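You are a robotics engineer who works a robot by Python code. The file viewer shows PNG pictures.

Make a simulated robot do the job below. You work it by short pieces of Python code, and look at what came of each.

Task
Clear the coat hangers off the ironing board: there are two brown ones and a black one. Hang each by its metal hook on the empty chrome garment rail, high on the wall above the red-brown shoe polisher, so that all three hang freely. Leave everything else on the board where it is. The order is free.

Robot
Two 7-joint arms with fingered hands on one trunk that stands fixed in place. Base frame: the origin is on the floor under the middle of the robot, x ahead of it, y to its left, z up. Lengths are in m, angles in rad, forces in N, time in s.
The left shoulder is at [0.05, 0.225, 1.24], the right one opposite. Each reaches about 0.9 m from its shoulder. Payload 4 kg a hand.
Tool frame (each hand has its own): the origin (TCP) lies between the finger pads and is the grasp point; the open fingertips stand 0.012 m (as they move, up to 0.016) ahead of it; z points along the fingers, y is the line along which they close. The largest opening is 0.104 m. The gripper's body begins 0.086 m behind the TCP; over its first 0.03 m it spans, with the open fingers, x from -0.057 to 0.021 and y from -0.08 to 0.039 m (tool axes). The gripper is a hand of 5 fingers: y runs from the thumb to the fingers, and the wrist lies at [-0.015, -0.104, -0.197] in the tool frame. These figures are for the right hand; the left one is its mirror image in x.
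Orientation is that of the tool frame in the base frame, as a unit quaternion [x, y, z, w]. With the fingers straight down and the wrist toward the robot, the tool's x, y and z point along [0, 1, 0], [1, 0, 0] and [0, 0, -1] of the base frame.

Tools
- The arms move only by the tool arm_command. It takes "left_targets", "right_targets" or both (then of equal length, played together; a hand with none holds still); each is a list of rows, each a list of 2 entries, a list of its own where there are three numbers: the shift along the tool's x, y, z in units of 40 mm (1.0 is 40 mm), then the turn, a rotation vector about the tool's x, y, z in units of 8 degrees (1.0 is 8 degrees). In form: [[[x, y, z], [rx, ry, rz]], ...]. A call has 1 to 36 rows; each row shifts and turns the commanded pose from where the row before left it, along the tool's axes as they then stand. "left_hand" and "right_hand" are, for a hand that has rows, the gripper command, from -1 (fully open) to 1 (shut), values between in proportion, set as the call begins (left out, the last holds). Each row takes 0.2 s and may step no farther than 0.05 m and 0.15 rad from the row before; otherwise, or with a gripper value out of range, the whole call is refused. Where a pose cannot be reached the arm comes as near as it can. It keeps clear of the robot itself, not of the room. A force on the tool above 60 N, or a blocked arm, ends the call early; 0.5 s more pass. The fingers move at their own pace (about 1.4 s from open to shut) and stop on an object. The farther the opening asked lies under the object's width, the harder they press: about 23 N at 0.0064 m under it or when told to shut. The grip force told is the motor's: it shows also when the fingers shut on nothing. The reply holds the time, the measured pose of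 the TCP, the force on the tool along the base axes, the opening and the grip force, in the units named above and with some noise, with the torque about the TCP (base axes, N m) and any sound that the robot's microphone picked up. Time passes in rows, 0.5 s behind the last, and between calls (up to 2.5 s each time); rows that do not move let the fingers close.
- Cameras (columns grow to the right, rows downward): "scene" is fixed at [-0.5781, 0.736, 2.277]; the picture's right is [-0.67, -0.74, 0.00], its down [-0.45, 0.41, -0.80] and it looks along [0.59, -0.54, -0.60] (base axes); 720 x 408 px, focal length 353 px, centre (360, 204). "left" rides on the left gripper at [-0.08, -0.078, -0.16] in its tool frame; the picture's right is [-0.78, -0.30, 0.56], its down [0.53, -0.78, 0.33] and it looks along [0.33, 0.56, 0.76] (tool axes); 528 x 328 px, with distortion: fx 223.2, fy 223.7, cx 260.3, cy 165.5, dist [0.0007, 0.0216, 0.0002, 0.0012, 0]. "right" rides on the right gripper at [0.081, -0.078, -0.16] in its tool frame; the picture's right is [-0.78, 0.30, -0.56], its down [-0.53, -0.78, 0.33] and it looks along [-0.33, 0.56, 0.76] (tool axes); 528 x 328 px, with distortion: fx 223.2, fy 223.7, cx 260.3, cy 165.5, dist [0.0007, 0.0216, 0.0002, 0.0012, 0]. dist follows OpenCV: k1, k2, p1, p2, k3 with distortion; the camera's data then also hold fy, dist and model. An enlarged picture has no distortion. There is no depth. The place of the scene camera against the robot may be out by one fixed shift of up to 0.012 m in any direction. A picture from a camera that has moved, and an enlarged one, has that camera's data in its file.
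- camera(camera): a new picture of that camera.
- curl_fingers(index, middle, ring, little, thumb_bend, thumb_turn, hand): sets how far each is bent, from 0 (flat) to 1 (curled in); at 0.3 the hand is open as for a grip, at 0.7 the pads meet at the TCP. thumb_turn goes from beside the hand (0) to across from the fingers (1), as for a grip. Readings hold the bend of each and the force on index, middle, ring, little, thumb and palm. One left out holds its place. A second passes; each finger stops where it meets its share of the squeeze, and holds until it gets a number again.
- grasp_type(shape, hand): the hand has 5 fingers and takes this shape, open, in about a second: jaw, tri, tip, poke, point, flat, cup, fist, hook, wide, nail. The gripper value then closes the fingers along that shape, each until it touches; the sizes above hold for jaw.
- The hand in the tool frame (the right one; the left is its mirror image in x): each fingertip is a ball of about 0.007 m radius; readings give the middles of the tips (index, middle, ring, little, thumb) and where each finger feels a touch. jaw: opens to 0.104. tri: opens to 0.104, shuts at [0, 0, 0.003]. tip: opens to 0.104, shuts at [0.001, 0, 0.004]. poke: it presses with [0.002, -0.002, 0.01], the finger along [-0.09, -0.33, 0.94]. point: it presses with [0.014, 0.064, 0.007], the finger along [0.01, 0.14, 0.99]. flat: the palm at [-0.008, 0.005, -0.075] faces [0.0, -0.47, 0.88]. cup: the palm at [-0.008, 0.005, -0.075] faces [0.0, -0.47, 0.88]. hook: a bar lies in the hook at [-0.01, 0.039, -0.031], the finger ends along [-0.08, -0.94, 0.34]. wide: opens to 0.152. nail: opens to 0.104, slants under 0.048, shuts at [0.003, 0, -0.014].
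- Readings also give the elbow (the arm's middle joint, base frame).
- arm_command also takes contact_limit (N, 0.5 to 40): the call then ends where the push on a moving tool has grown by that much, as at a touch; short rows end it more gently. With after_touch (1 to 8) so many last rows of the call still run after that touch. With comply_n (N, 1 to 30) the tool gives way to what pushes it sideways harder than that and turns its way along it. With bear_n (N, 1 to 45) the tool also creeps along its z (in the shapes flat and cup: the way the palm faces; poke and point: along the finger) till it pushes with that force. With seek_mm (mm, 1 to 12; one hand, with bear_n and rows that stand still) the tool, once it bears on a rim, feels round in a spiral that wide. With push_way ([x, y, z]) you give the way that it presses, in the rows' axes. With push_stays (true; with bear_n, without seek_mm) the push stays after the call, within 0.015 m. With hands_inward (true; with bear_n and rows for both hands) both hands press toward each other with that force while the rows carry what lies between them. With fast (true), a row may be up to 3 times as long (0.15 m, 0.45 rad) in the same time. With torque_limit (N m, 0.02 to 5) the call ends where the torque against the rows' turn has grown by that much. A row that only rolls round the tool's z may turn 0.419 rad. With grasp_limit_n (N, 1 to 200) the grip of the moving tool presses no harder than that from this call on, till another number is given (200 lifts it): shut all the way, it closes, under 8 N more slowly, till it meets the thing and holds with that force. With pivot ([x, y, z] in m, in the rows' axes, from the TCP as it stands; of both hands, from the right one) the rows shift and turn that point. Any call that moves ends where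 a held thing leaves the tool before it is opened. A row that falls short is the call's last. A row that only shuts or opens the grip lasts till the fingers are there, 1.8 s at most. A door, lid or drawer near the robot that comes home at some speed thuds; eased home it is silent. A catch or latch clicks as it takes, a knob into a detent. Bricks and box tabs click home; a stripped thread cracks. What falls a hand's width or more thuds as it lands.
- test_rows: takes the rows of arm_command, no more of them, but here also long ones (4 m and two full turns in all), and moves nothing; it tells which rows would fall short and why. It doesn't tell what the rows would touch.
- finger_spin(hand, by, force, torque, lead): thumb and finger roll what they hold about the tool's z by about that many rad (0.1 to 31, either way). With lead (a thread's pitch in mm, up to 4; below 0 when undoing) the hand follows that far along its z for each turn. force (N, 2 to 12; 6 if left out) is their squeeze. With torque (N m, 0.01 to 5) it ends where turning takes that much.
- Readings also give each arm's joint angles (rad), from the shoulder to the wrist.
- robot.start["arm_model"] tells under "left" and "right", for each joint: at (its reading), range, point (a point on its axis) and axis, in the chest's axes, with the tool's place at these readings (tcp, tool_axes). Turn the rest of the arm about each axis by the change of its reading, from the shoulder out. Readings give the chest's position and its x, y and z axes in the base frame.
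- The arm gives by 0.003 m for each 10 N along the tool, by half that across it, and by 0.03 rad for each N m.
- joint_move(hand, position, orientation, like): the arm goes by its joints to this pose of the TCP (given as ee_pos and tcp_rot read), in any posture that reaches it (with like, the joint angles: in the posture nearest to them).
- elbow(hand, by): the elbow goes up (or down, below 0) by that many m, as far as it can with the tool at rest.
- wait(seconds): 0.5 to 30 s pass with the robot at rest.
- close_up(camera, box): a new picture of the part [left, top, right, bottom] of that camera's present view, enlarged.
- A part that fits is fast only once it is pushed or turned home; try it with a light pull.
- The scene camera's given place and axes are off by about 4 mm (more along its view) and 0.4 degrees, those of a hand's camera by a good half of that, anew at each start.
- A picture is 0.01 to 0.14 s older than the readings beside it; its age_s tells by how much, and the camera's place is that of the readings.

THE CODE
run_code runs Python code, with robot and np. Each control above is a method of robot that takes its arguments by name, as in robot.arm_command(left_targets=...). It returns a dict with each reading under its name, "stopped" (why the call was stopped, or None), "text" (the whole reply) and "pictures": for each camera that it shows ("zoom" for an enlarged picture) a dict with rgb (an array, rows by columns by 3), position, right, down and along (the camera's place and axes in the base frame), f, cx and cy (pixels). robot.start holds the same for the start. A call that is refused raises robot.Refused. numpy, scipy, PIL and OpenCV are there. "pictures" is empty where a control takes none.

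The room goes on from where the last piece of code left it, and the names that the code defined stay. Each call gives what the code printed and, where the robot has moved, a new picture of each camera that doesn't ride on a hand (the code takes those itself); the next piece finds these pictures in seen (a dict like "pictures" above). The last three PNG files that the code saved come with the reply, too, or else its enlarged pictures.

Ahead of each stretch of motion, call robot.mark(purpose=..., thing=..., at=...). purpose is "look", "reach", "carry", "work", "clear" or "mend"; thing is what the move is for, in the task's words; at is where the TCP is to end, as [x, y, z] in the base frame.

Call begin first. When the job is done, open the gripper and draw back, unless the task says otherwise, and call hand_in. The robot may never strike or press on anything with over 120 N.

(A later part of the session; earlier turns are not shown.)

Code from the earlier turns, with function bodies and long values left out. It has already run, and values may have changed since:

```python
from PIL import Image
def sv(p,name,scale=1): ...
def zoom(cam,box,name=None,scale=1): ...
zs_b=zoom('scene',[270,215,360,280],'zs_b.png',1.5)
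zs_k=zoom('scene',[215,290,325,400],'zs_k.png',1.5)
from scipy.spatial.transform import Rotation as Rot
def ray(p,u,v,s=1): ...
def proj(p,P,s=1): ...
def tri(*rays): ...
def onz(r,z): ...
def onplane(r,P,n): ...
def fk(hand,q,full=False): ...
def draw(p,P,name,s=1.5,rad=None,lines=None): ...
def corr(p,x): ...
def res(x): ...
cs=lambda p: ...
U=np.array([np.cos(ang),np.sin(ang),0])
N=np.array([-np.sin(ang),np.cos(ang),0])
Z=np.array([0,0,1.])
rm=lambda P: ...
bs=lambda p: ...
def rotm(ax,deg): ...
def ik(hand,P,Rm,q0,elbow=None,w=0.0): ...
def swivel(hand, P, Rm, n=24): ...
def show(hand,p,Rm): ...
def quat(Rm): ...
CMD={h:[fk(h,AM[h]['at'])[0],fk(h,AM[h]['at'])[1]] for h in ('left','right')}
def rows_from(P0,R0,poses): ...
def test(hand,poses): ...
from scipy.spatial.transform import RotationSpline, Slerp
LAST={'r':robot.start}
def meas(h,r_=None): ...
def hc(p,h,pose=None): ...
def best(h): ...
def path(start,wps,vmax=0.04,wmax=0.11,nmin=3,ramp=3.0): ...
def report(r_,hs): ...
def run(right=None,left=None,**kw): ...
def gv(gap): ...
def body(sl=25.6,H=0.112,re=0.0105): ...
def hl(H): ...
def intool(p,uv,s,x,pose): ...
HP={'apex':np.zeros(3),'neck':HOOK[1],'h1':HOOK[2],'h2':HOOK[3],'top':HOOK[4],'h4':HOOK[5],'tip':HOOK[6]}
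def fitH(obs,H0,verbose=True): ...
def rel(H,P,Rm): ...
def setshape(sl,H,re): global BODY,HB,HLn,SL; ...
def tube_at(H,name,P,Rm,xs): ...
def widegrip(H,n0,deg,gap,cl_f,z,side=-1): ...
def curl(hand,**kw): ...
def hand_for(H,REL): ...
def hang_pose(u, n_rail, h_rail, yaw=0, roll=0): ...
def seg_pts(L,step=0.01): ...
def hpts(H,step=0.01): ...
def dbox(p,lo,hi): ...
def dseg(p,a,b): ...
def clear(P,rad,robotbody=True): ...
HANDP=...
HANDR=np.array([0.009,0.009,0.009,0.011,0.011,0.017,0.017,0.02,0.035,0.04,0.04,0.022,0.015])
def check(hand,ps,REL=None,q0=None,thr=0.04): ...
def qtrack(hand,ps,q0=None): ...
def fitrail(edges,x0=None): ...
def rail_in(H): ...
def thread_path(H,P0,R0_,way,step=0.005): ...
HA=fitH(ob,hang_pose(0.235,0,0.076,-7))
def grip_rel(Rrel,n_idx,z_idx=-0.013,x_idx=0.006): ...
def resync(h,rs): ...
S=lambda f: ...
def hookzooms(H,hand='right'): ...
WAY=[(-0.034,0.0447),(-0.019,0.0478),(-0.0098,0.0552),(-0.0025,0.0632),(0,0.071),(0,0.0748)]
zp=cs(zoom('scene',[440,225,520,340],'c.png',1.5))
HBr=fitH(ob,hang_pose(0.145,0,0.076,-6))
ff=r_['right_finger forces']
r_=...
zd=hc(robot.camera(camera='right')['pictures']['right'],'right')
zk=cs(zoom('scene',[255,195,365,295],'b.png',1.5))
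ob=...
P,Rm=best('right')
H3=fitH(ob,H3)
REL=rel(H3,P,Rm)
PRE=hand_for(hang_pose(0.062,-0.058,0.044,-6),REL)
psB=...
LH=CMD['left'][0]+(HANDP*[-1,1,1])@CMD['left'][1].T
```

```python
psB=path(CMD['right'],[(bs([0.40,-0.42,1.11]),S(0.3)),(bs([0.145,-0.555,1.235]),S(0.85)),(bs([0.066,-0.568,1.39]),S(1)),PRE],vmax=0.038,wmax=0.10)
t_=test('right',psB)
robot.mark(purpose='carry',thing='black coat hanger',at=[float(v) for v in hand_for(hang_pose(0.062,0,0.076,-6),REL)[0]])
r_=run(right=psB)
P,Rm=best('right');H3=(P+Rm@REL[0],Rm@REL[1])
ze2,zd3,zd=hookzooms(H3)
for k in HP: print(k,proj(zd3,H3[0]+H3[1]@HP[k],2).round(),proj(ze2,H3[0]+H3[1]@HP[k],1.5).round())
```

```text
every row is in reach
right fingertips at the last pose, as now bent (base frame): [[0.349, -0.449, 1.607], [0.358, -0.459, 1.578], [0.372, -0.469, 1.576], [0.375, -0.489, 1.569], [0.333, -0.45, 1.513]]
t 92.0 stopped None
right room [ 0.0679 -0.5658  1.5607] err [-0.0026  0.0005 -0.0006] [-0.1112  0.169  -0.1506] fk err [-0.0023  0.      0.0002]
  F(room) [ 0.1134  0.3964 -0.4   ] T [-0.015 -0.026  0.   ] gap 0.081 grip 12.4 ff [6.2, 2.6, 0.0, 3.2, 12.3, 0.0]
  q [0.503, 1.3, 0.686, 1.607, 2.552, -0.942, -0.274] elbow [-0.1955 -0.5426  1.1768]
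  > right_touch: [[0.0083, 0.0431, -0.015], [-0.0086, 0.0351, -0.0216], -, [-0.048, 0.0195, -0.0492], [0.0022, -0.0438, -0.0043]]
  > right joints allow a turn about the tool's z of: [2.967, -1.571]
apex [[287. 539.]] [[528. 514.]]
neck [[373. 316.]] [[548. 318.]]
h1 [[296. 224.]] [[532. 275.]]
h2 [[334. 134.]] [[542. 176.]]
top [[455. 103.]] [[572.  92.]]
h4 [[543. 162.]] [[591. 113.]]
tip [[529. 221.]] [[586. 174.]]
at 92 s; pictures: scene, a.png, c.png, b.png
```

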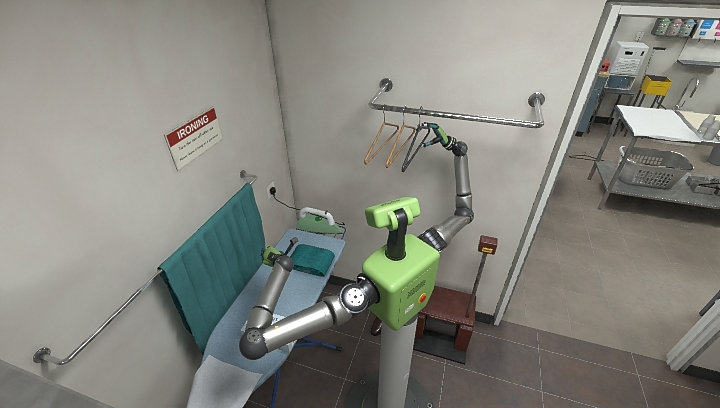

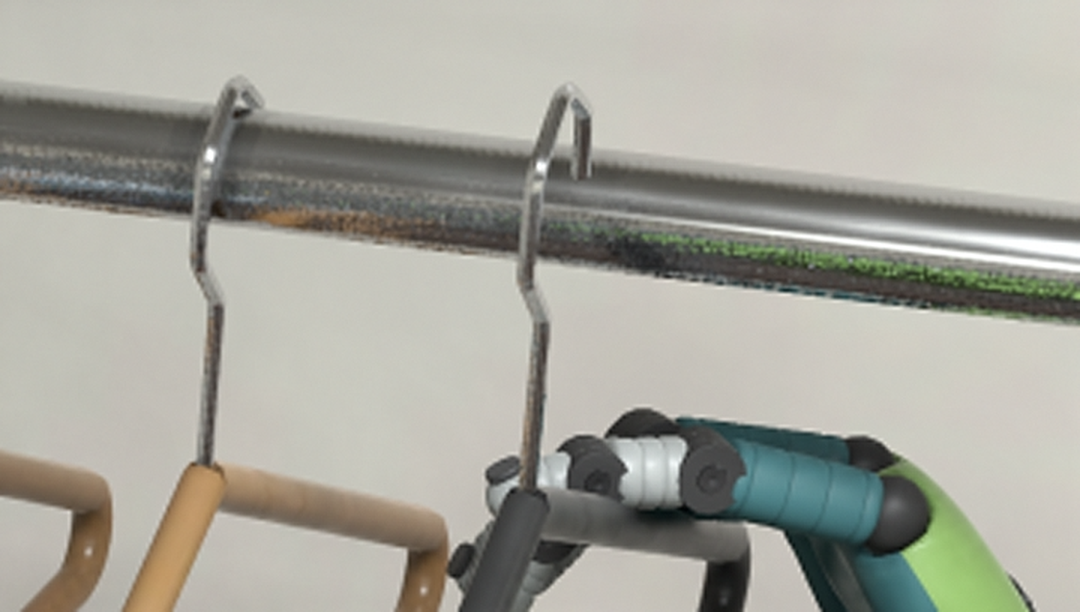

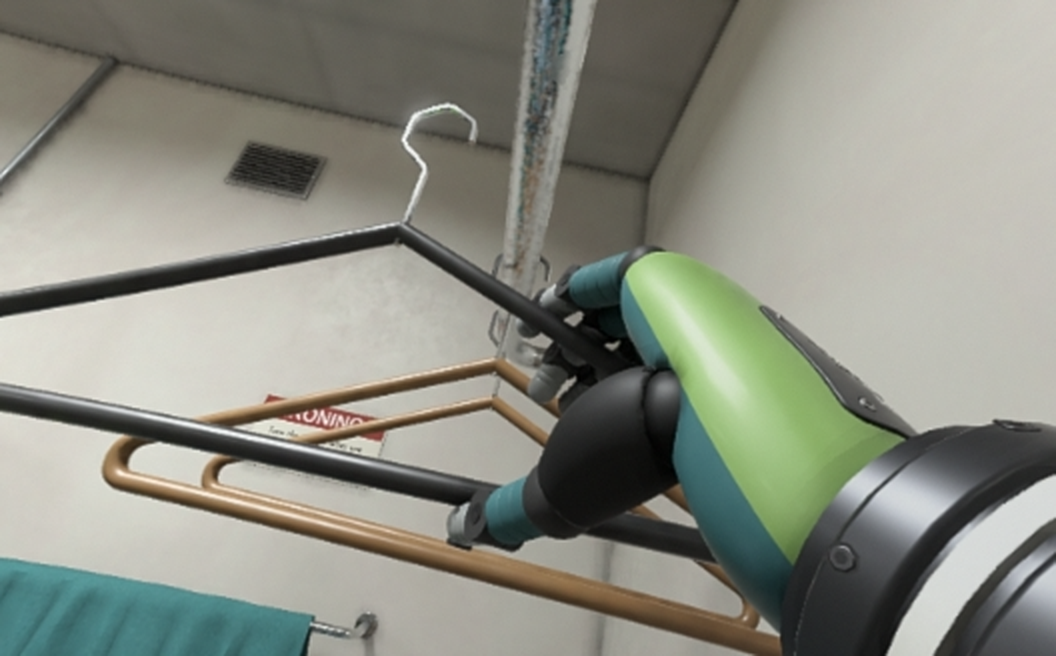

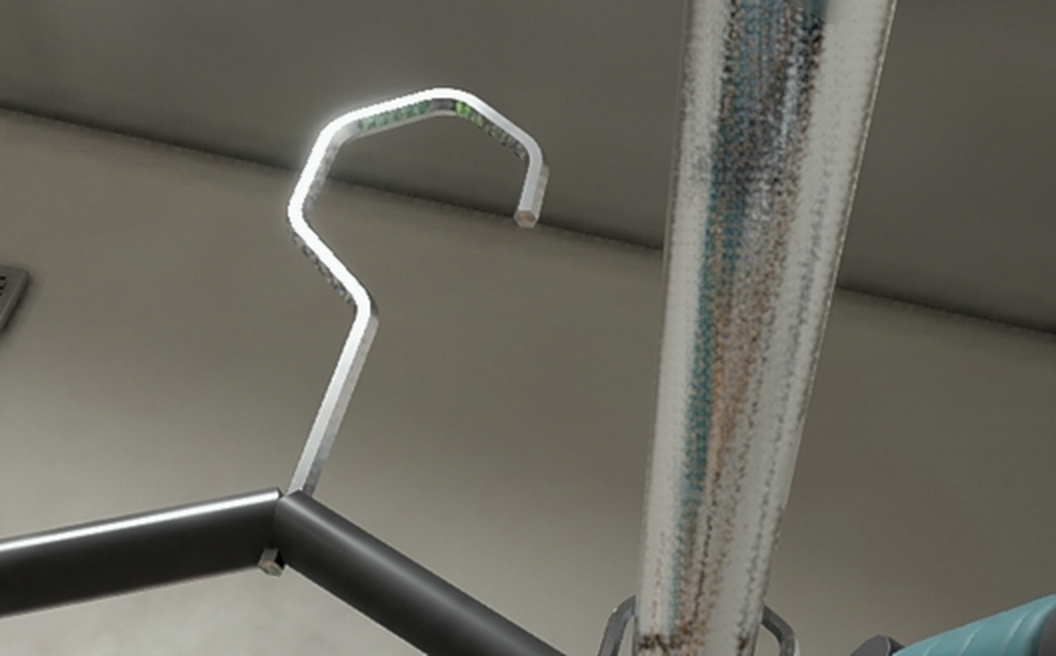

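```python
ed=[(zd3,2,(686,20)),(zd3,2,(640,560)),(zd3,2,(892,20)),(zd3,2,(775,560)),(zd3,2,(663,248)),(zd3,2,(836,286)),(ze2,1.5,(400,122)),(ze2,1.5,(400,241)),(ze2,1.5,(1000,193)),(ze2,1.5,(1000,317))]
xr3=fitrail(ed)
hk={'neck':((366,313),(542,319)),'h1':((298,216),(526,283)),'h2':((336,131),(540,168)),'top':((451,99),(570,89)),'h4':((538,162),(585,116)),'tip':((526,217),(581,178)),'apex':((282,525),(526,507))}
for k,(a,b) in hk.items():
    P_,e=tri(ray(zd3,*a,2),ray(ze2,*b,1.5));print(k,rm(P_),e, 'rel rail',rm(P_)[1:]-xr3[:2])
ob=[(zd3,2,k,a) for k,(a,b) in hk.items()]+[(ze2,1.5,k,b) for k,(a,b) in hk.items()]+[(zd,2,'shP',(10,303)),(zd,2,'shM',(500,292)),(zd,2,'bar',(10,398)),(zd,2,'bar',(440,488)),(ze2,1.5,'shP',(485,605))]
H3=fitH(ob,H3)
RAILN,RAILZ=xr3[:2];ri=rail_in(H3);print(ri)
if abs(ri[0]+0.058)<0.005 and abs(ri[1]-0.0445)<0.004:
    ps=thread_path(H3,*CMD['right'],WAY)
    r_=run(right=ps,contact_limit=3)
    P,Rm=best('right');Hn=(P+Rm@REL[0],Rm@REL[1])
    ze2,zd3,zd=hookzooms(Hn)
```

```text
rail N,z,r [-0.5497  1.68    0.0123] res [-0.17 -0.2  -0.26  0.11  0.32  0.1   0.32 -0.52 -0.27  0.58]
neck [ 0.066  -0.491   1.6789] [0.0003 0.0003] rel rail [ 0.0587 -0.0011]
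h1 [ 0.0668 -0.4743  1.6945] [0.0016 0.0016] rel rail [0.0755 0.0145]
h2 [ 0.0674 -0.4745  1.7173] [0.0001 0.0001] rel rail [0.0753 0.0374]
top [ 0.0653 -0.4915  1.7277] [0. 0.] rel rail [0.0582 0.0477]
h4 [ 0.0638 -0.5095  1.7157] [0.0004 0.0004] rel rail [0.0403 0.0357]
tip [ 0.0633 -0.5106  1.7023] [0.0008 0.0008] rel rail [0.0391 0.0223]
apex [ 0.0655 -0.4911  1.637 ] [0.0001 0.0001] rel rail [ 0.0587 -0.0429]
apex [ 0.0654 -0.4914  1.6357] n [0.1101 0.9939 0.003 ] h [ 0.0023 -0.0032  1.    ] rms mm 0.64 max 1.9
[-0.0585  0.0444 -0.    ]
t 95.4 stopped None
right room [ 0.0623 -0.6231  1.53  ] err [-0.0017  0.0012 -0.0007] [-0.1901  0.1993 -0.1364] fk err [-0.0021  0.0007  0.0006]
  F(room) [-0.5464 -0.1464  0.1   ] T [ 0.031  -0.0063  0.    ] gap 0.081 grip 11.7 ff [6.6, 2.8, 0.1, 2.8, 12.2, 0.0]
  q [0.719, 1.19, 0.578, 1.426, 2.442, -1.147, -0.323] elbow [-0.1517 -0.5531  1.163 ]
  > right_touch: [[0.0089, 0.0432, -0.015], [-0.0091, 0.0346, -0.0225], -, [-0.0486, 0.0206, -0.049], [0.0022, -0.0442, -0.0034]]
  > right joints allow a turn about the tool's z of: [2.793, -1.222]
at 95 s; pictures: scene, a.png, c.png, b.png
```

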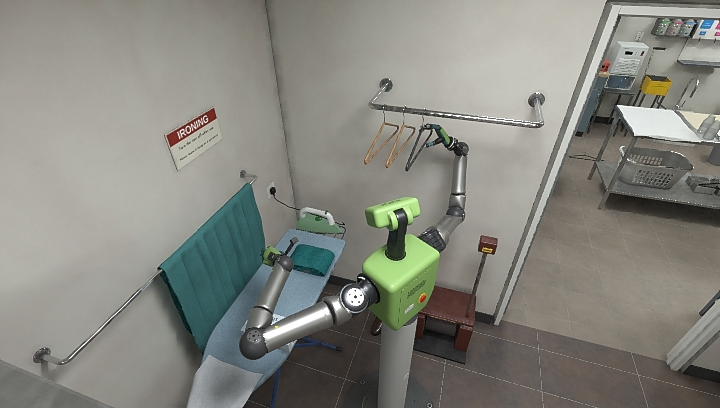

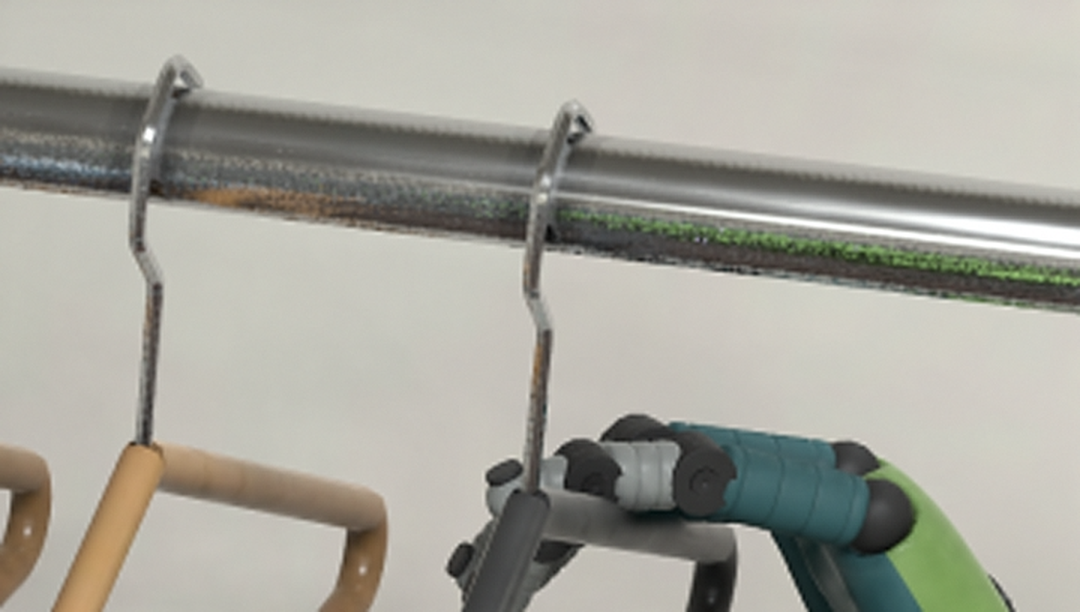

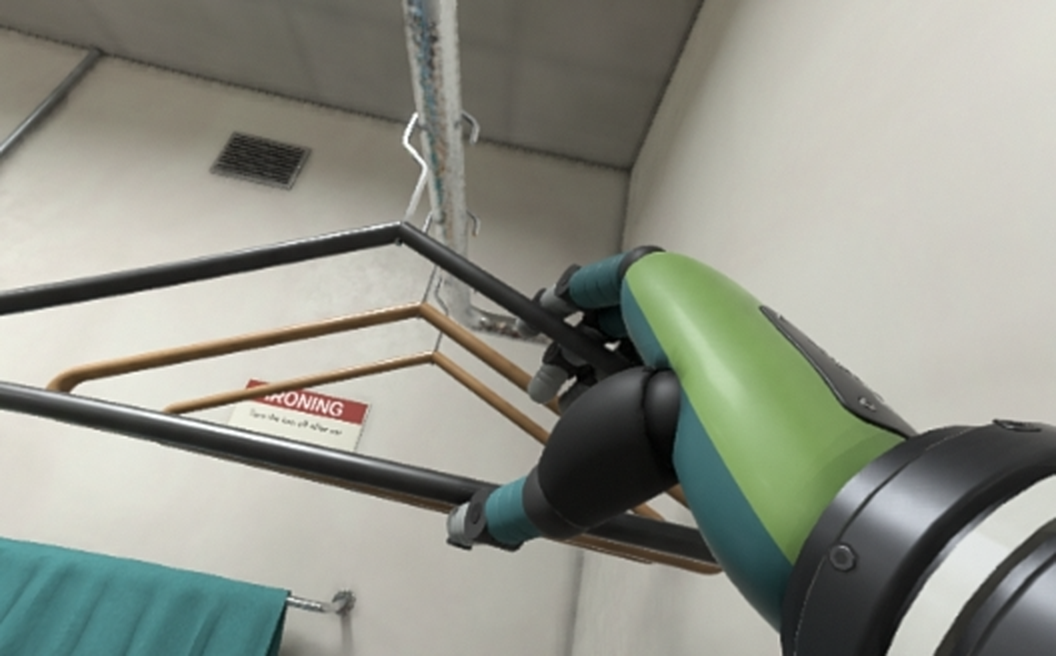

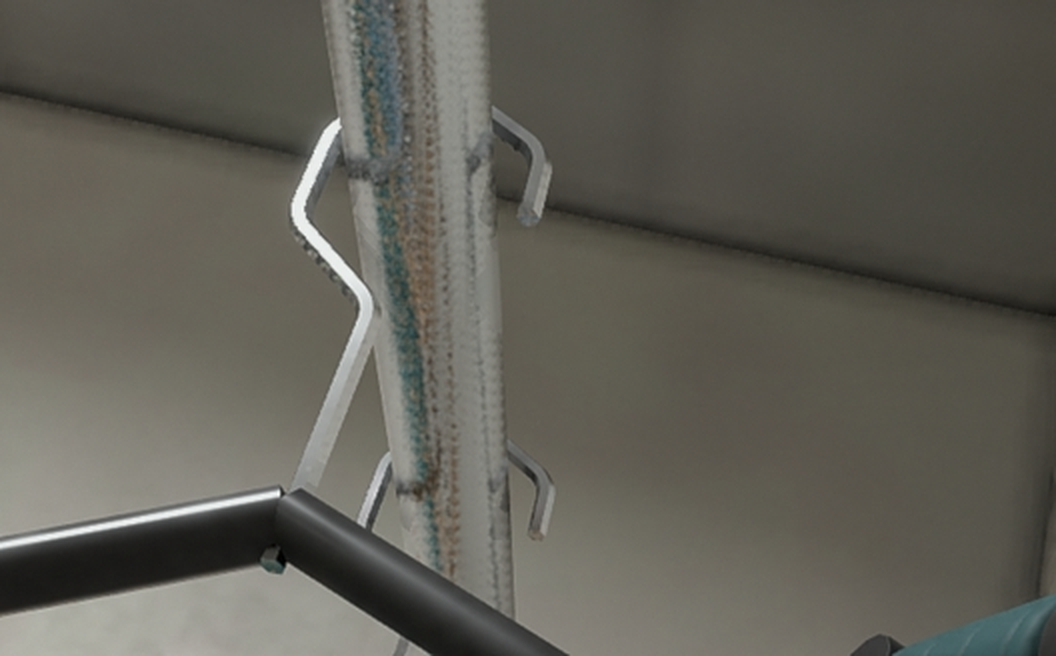

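```python
P0,R0_=CMD['right']
ps=path(CMD['right'],[(P0-0.06*U+0.005*Z-0.003*N,R0_),(P0-0.15*U-0.02*Z+0.015*N,R0_)],vmax=0.024)
OTHERS={'hungA':HA,'hungB':HBr};check('right',ps,thr=0.06);t_=test('right',ps)
robot.mark(purpose='clear',thing='black coat hanger',at=[float(v) for v in ps[-1][0]])
r_=run(right=[(P0,R0_)],right_hand=-1.0)
if r_['right_finger_gap']>0.098 and max(r_['right_finger forces'])<1.5 and 'every row' in t_['text']:
    r_=run(right=ps)
ze=cs(zoom('scene',[355,80,475,185],'a.png',1.5))
zd=hc(robot.camera(camera='right')['pictures']['right'],'right');sv(zd,'b.png',2)
zk=cs(zoom('scene',[180,190,380,408],'c.png',1.5))
```

```text
0 tcp [ 0.06 -0.63  1.53] el [-0.16 -0.55  1.16] q [ 0.7  1.2  0.6  1.4  2.4 -1.2 -0.3] hand-hungB 0.044
1 tcp [ 0.04 -0.63  1.53] el [-0.16 -0.55  1.16] q [ 0.7  1.2  0.6  1.4  2.4 -1.2 -0.3] hand-hungB 0.059
2 tcp [ 0.02 -0.63  1.54] el [-0.17 -0.55  1.17] q [ 0.7  1.2  0.7  1.4  2.4 -1.2 -0.3]
3 tcp [-0.   -0.63  1.54] el [-0.17 -0.55  1.17] q [ 0.7  1.2  0.7  1.4  2.4 -1.3 -0.2]
4 tcp [-0.02 -0.62  1.53] el [-0.17 -0.55  1.16] q [ 0.7  1.2  0.8  1.3  2.4 -1.3 -0.2]
5 tcp [-0.05 -0.62  1.53] el [-0.17 -0.55  1.16] q [ 0.6  1.2  0.9  1.3  2.4 -1.4 -0.2]
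6 tcp [-0.07 -0.61  1.52] el [-0.17 -0.54  1.16] q [ 0.6  1.2  1.   1.4  2.4 -1.4 -0.1]
7 tcp [-0.08 -0.61  1.51] el [-0.17 -0.54  1.15] q [ 0.6  1.2  1.   1.4  2.3 -1.5 -0.1]
8 tcp [-0.09 -0.61  1.51] el [-0.17 -0.54  1.15] q [ 0.6  1.2  1.1  1.4  2.3 -1.5 -0.1]
every row is in reach
right fingertips at the last pose, as now bent (base frame): [[0.235, -0.564, 1.557], [0.244, -0.574, 1.527], [0.258, -0.584, 1.525], [0.261, -0.604, 1.518], [0.219, -0.565, 1.463]]
t 97.1 stopped None
right room [ 0.0622 -0.623   1.53  ] err [-0.0017  0.0014 -0.0007] [-0.1455  0.2024  0.0185] fk err [-0.0022  0.0007  0.0006]
  F(room) [ 0.683  0.183 -0.4  ] T [-0.026  0.015  0.01 ] gap 0.0964 grip 0.1 ff [0.1, 0.0, 0.1, 0.1, 0.0, 0.0]
  q [0.719, 1.19, 0.578, 1.426, 2.442, -1.147, -0.321] elbow [-0.1517 -0.5531  1.163 ]
  > right joints allow a turn about the tool's z of: [2.793, -1.222]
at 100 s; pictures: scene, a.png, b.png, c.png
```

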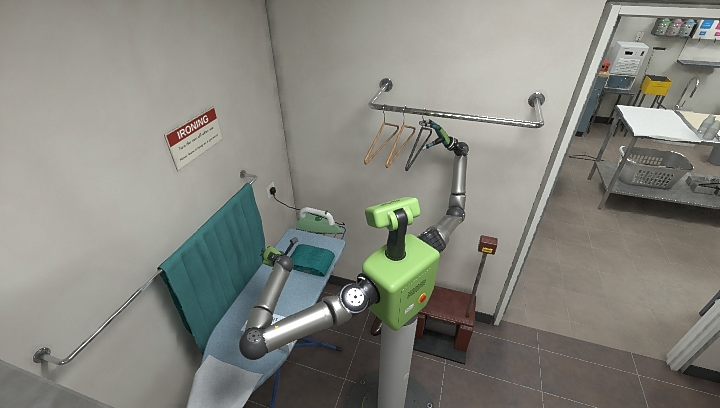

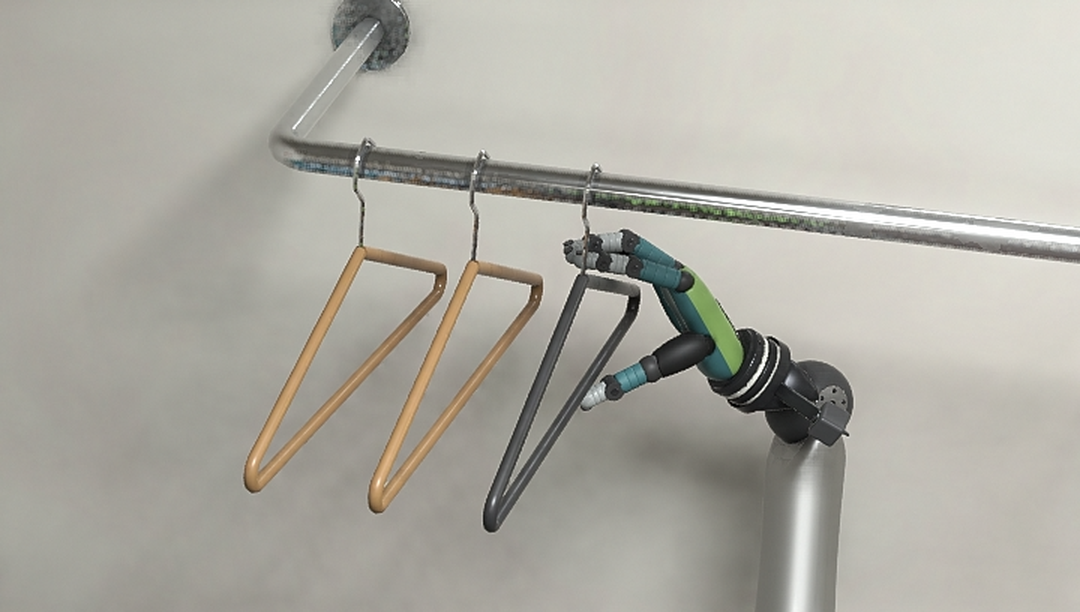

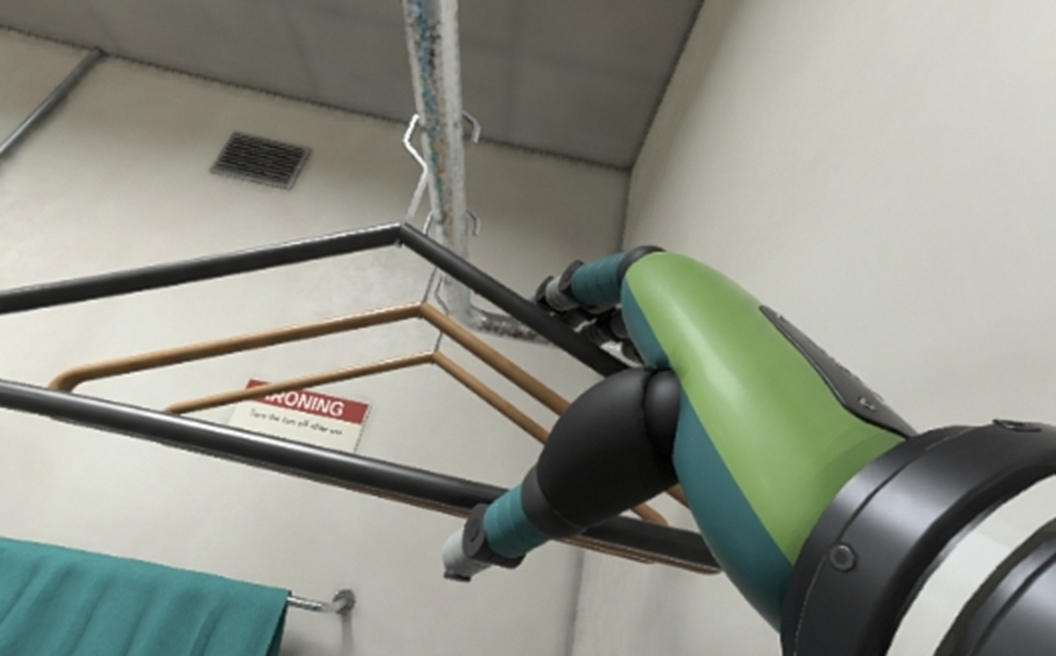

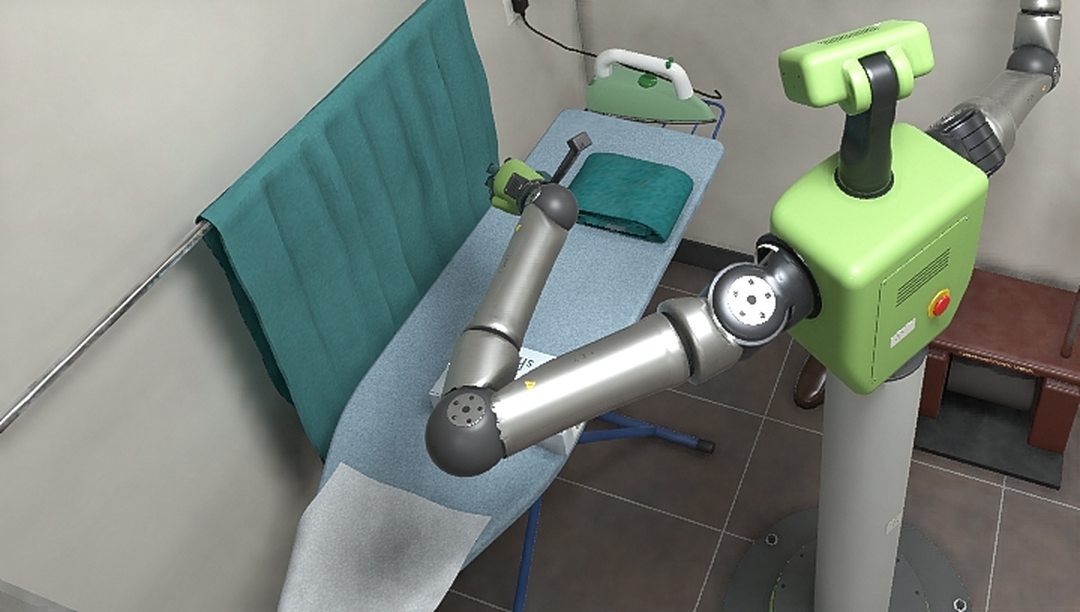

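```python
r_=run(right=ps)
ze=cs(zoom('scene',[355,80,475,185],'a.png',1.5))
zd=hc(robot.camera(camera='right')['pictures']['right'],'right');sv(zd,'b.png',2)
zk=cs(zoom('scene',[180,180,380,408]))
ck=zoom('scene',[215,290,325,400]);cb=zoom('scene',[270,215,360,280])
im=np.vstack([np.hstack([zs_k['rgb'],ck['rgb']]),np.hstack([zs_b['rgb'],cb['rgb']])]).astype(np.uint8);Image.fromarray(im).save('c.png')
print(r_['left_finger_gap'],r_['right_finger_gap'])
```

```text
t 104.1 stopped None
right room [-0.0872 -0.6096  1.5102] err [-0.0011 -0.0002 -0.0005] [-0.2378  0.0335  0.0521] fk err [-0.0005  0.0003 -0.001 ]
  F(room) [-0.4232 -0.333  -1.4   ] T [-0.0287 -0.0296 -0.01  ] gap 0.0964 grip 0.0 ff [0.0, 0.1, 0.0, 0.0, 0.1, 0.0]
  q [0.604, 1.185, 1.08, 1.36, 2.34, -1.489, -0.093] elbow [-0.1705 -0.5423  1.1506]
  > right joints allow a turn about the tool's z of: [1.745, -1.047]
0.1036 0.0964
at 108 s; pictures: scene, a.png, b.png, c.png
```

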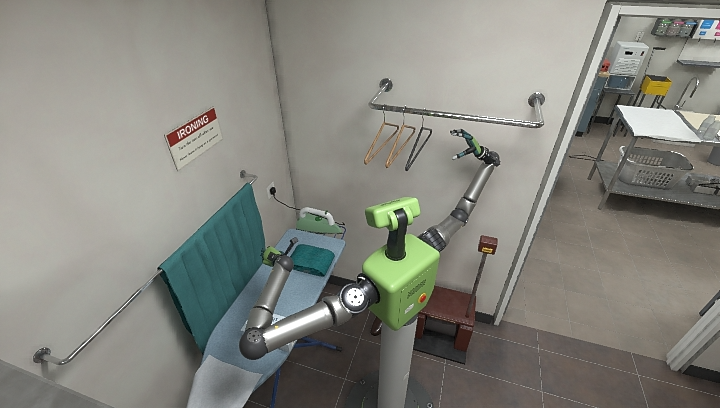

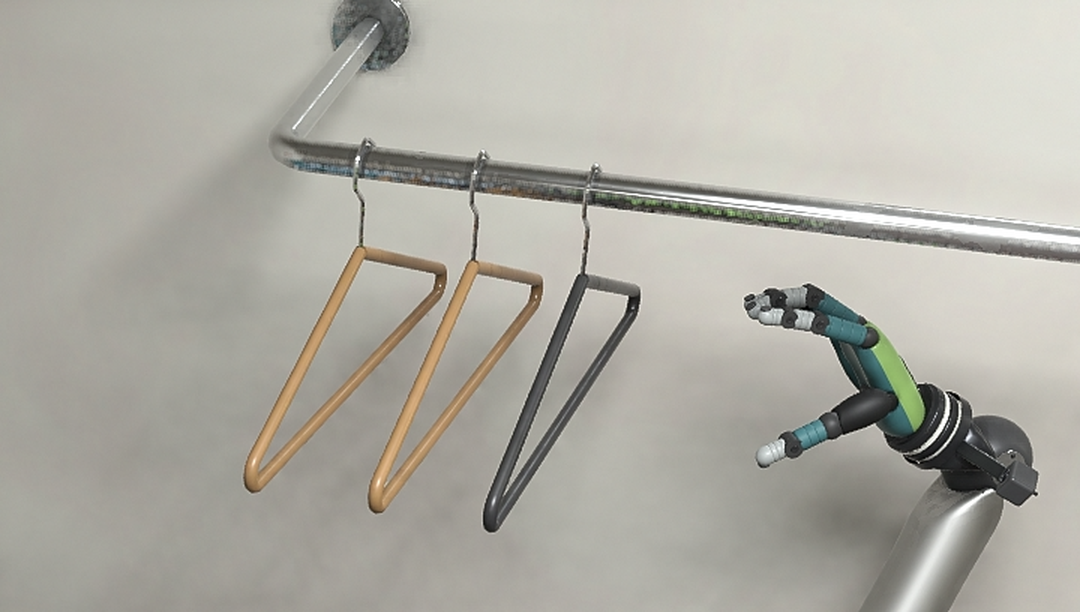

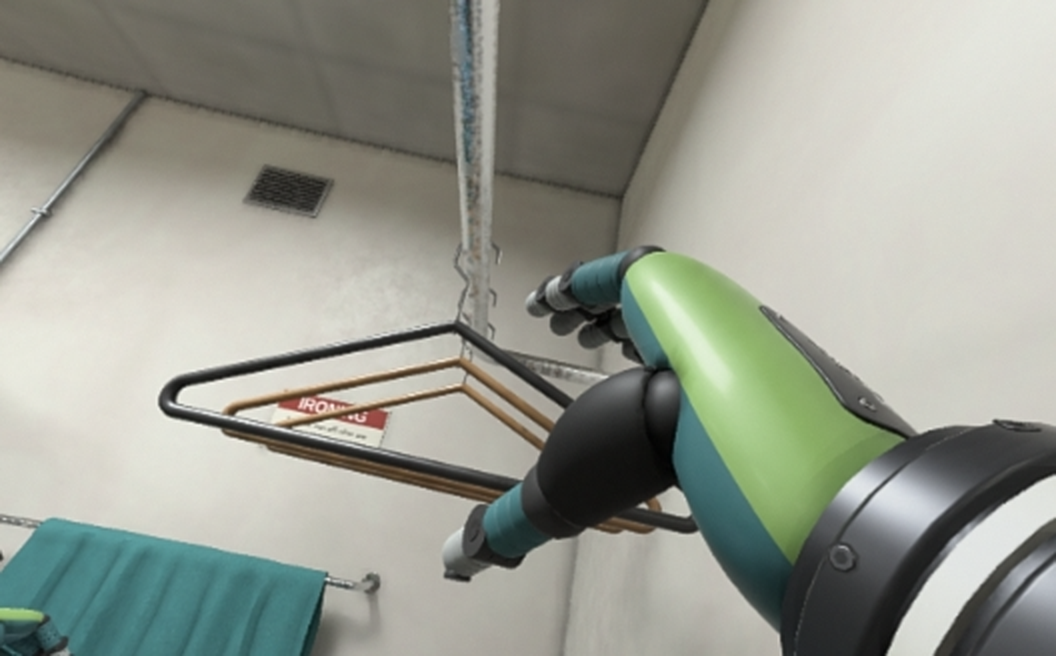

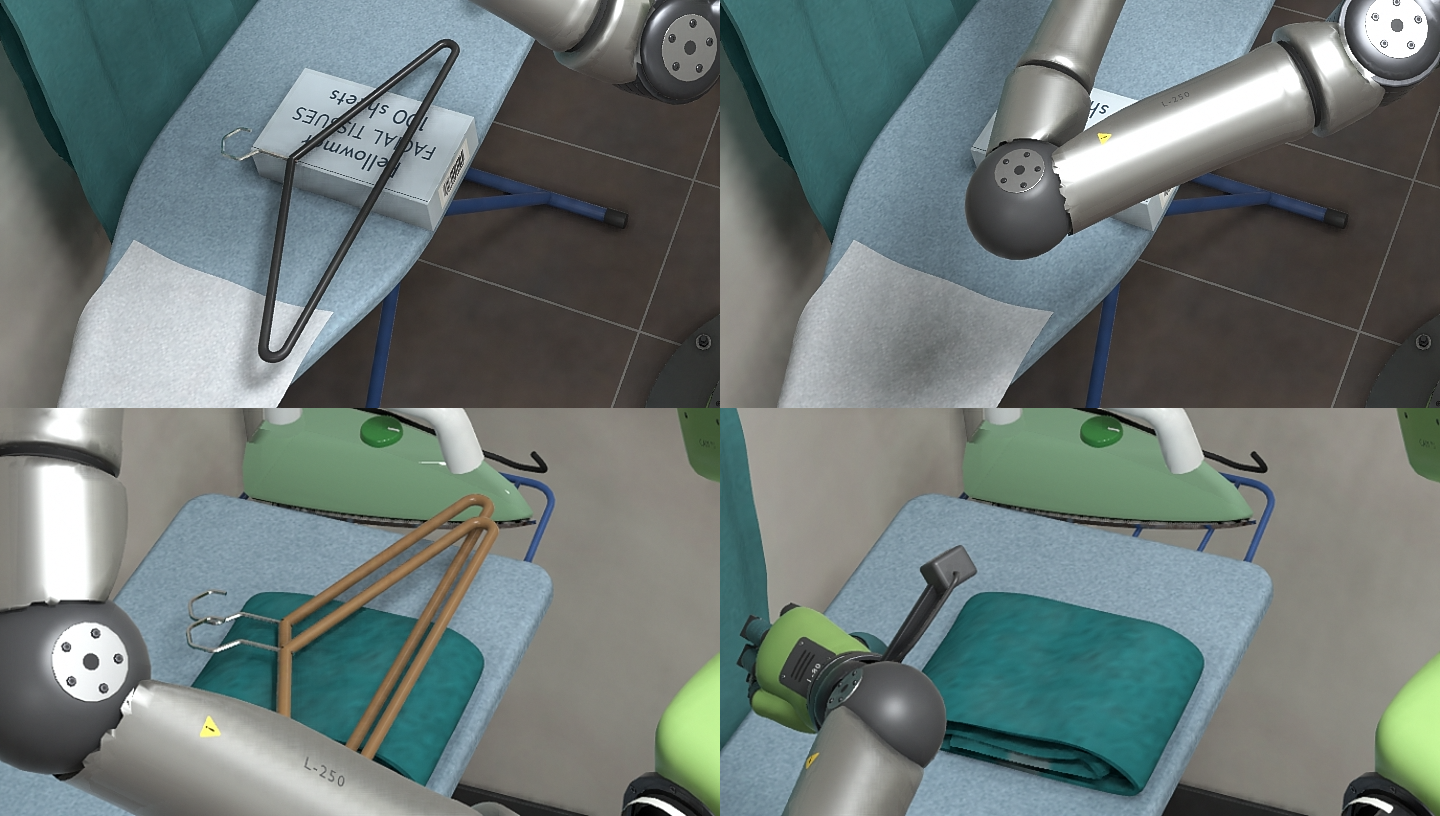

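Request:
hand_in()

```text
Handed in.
```

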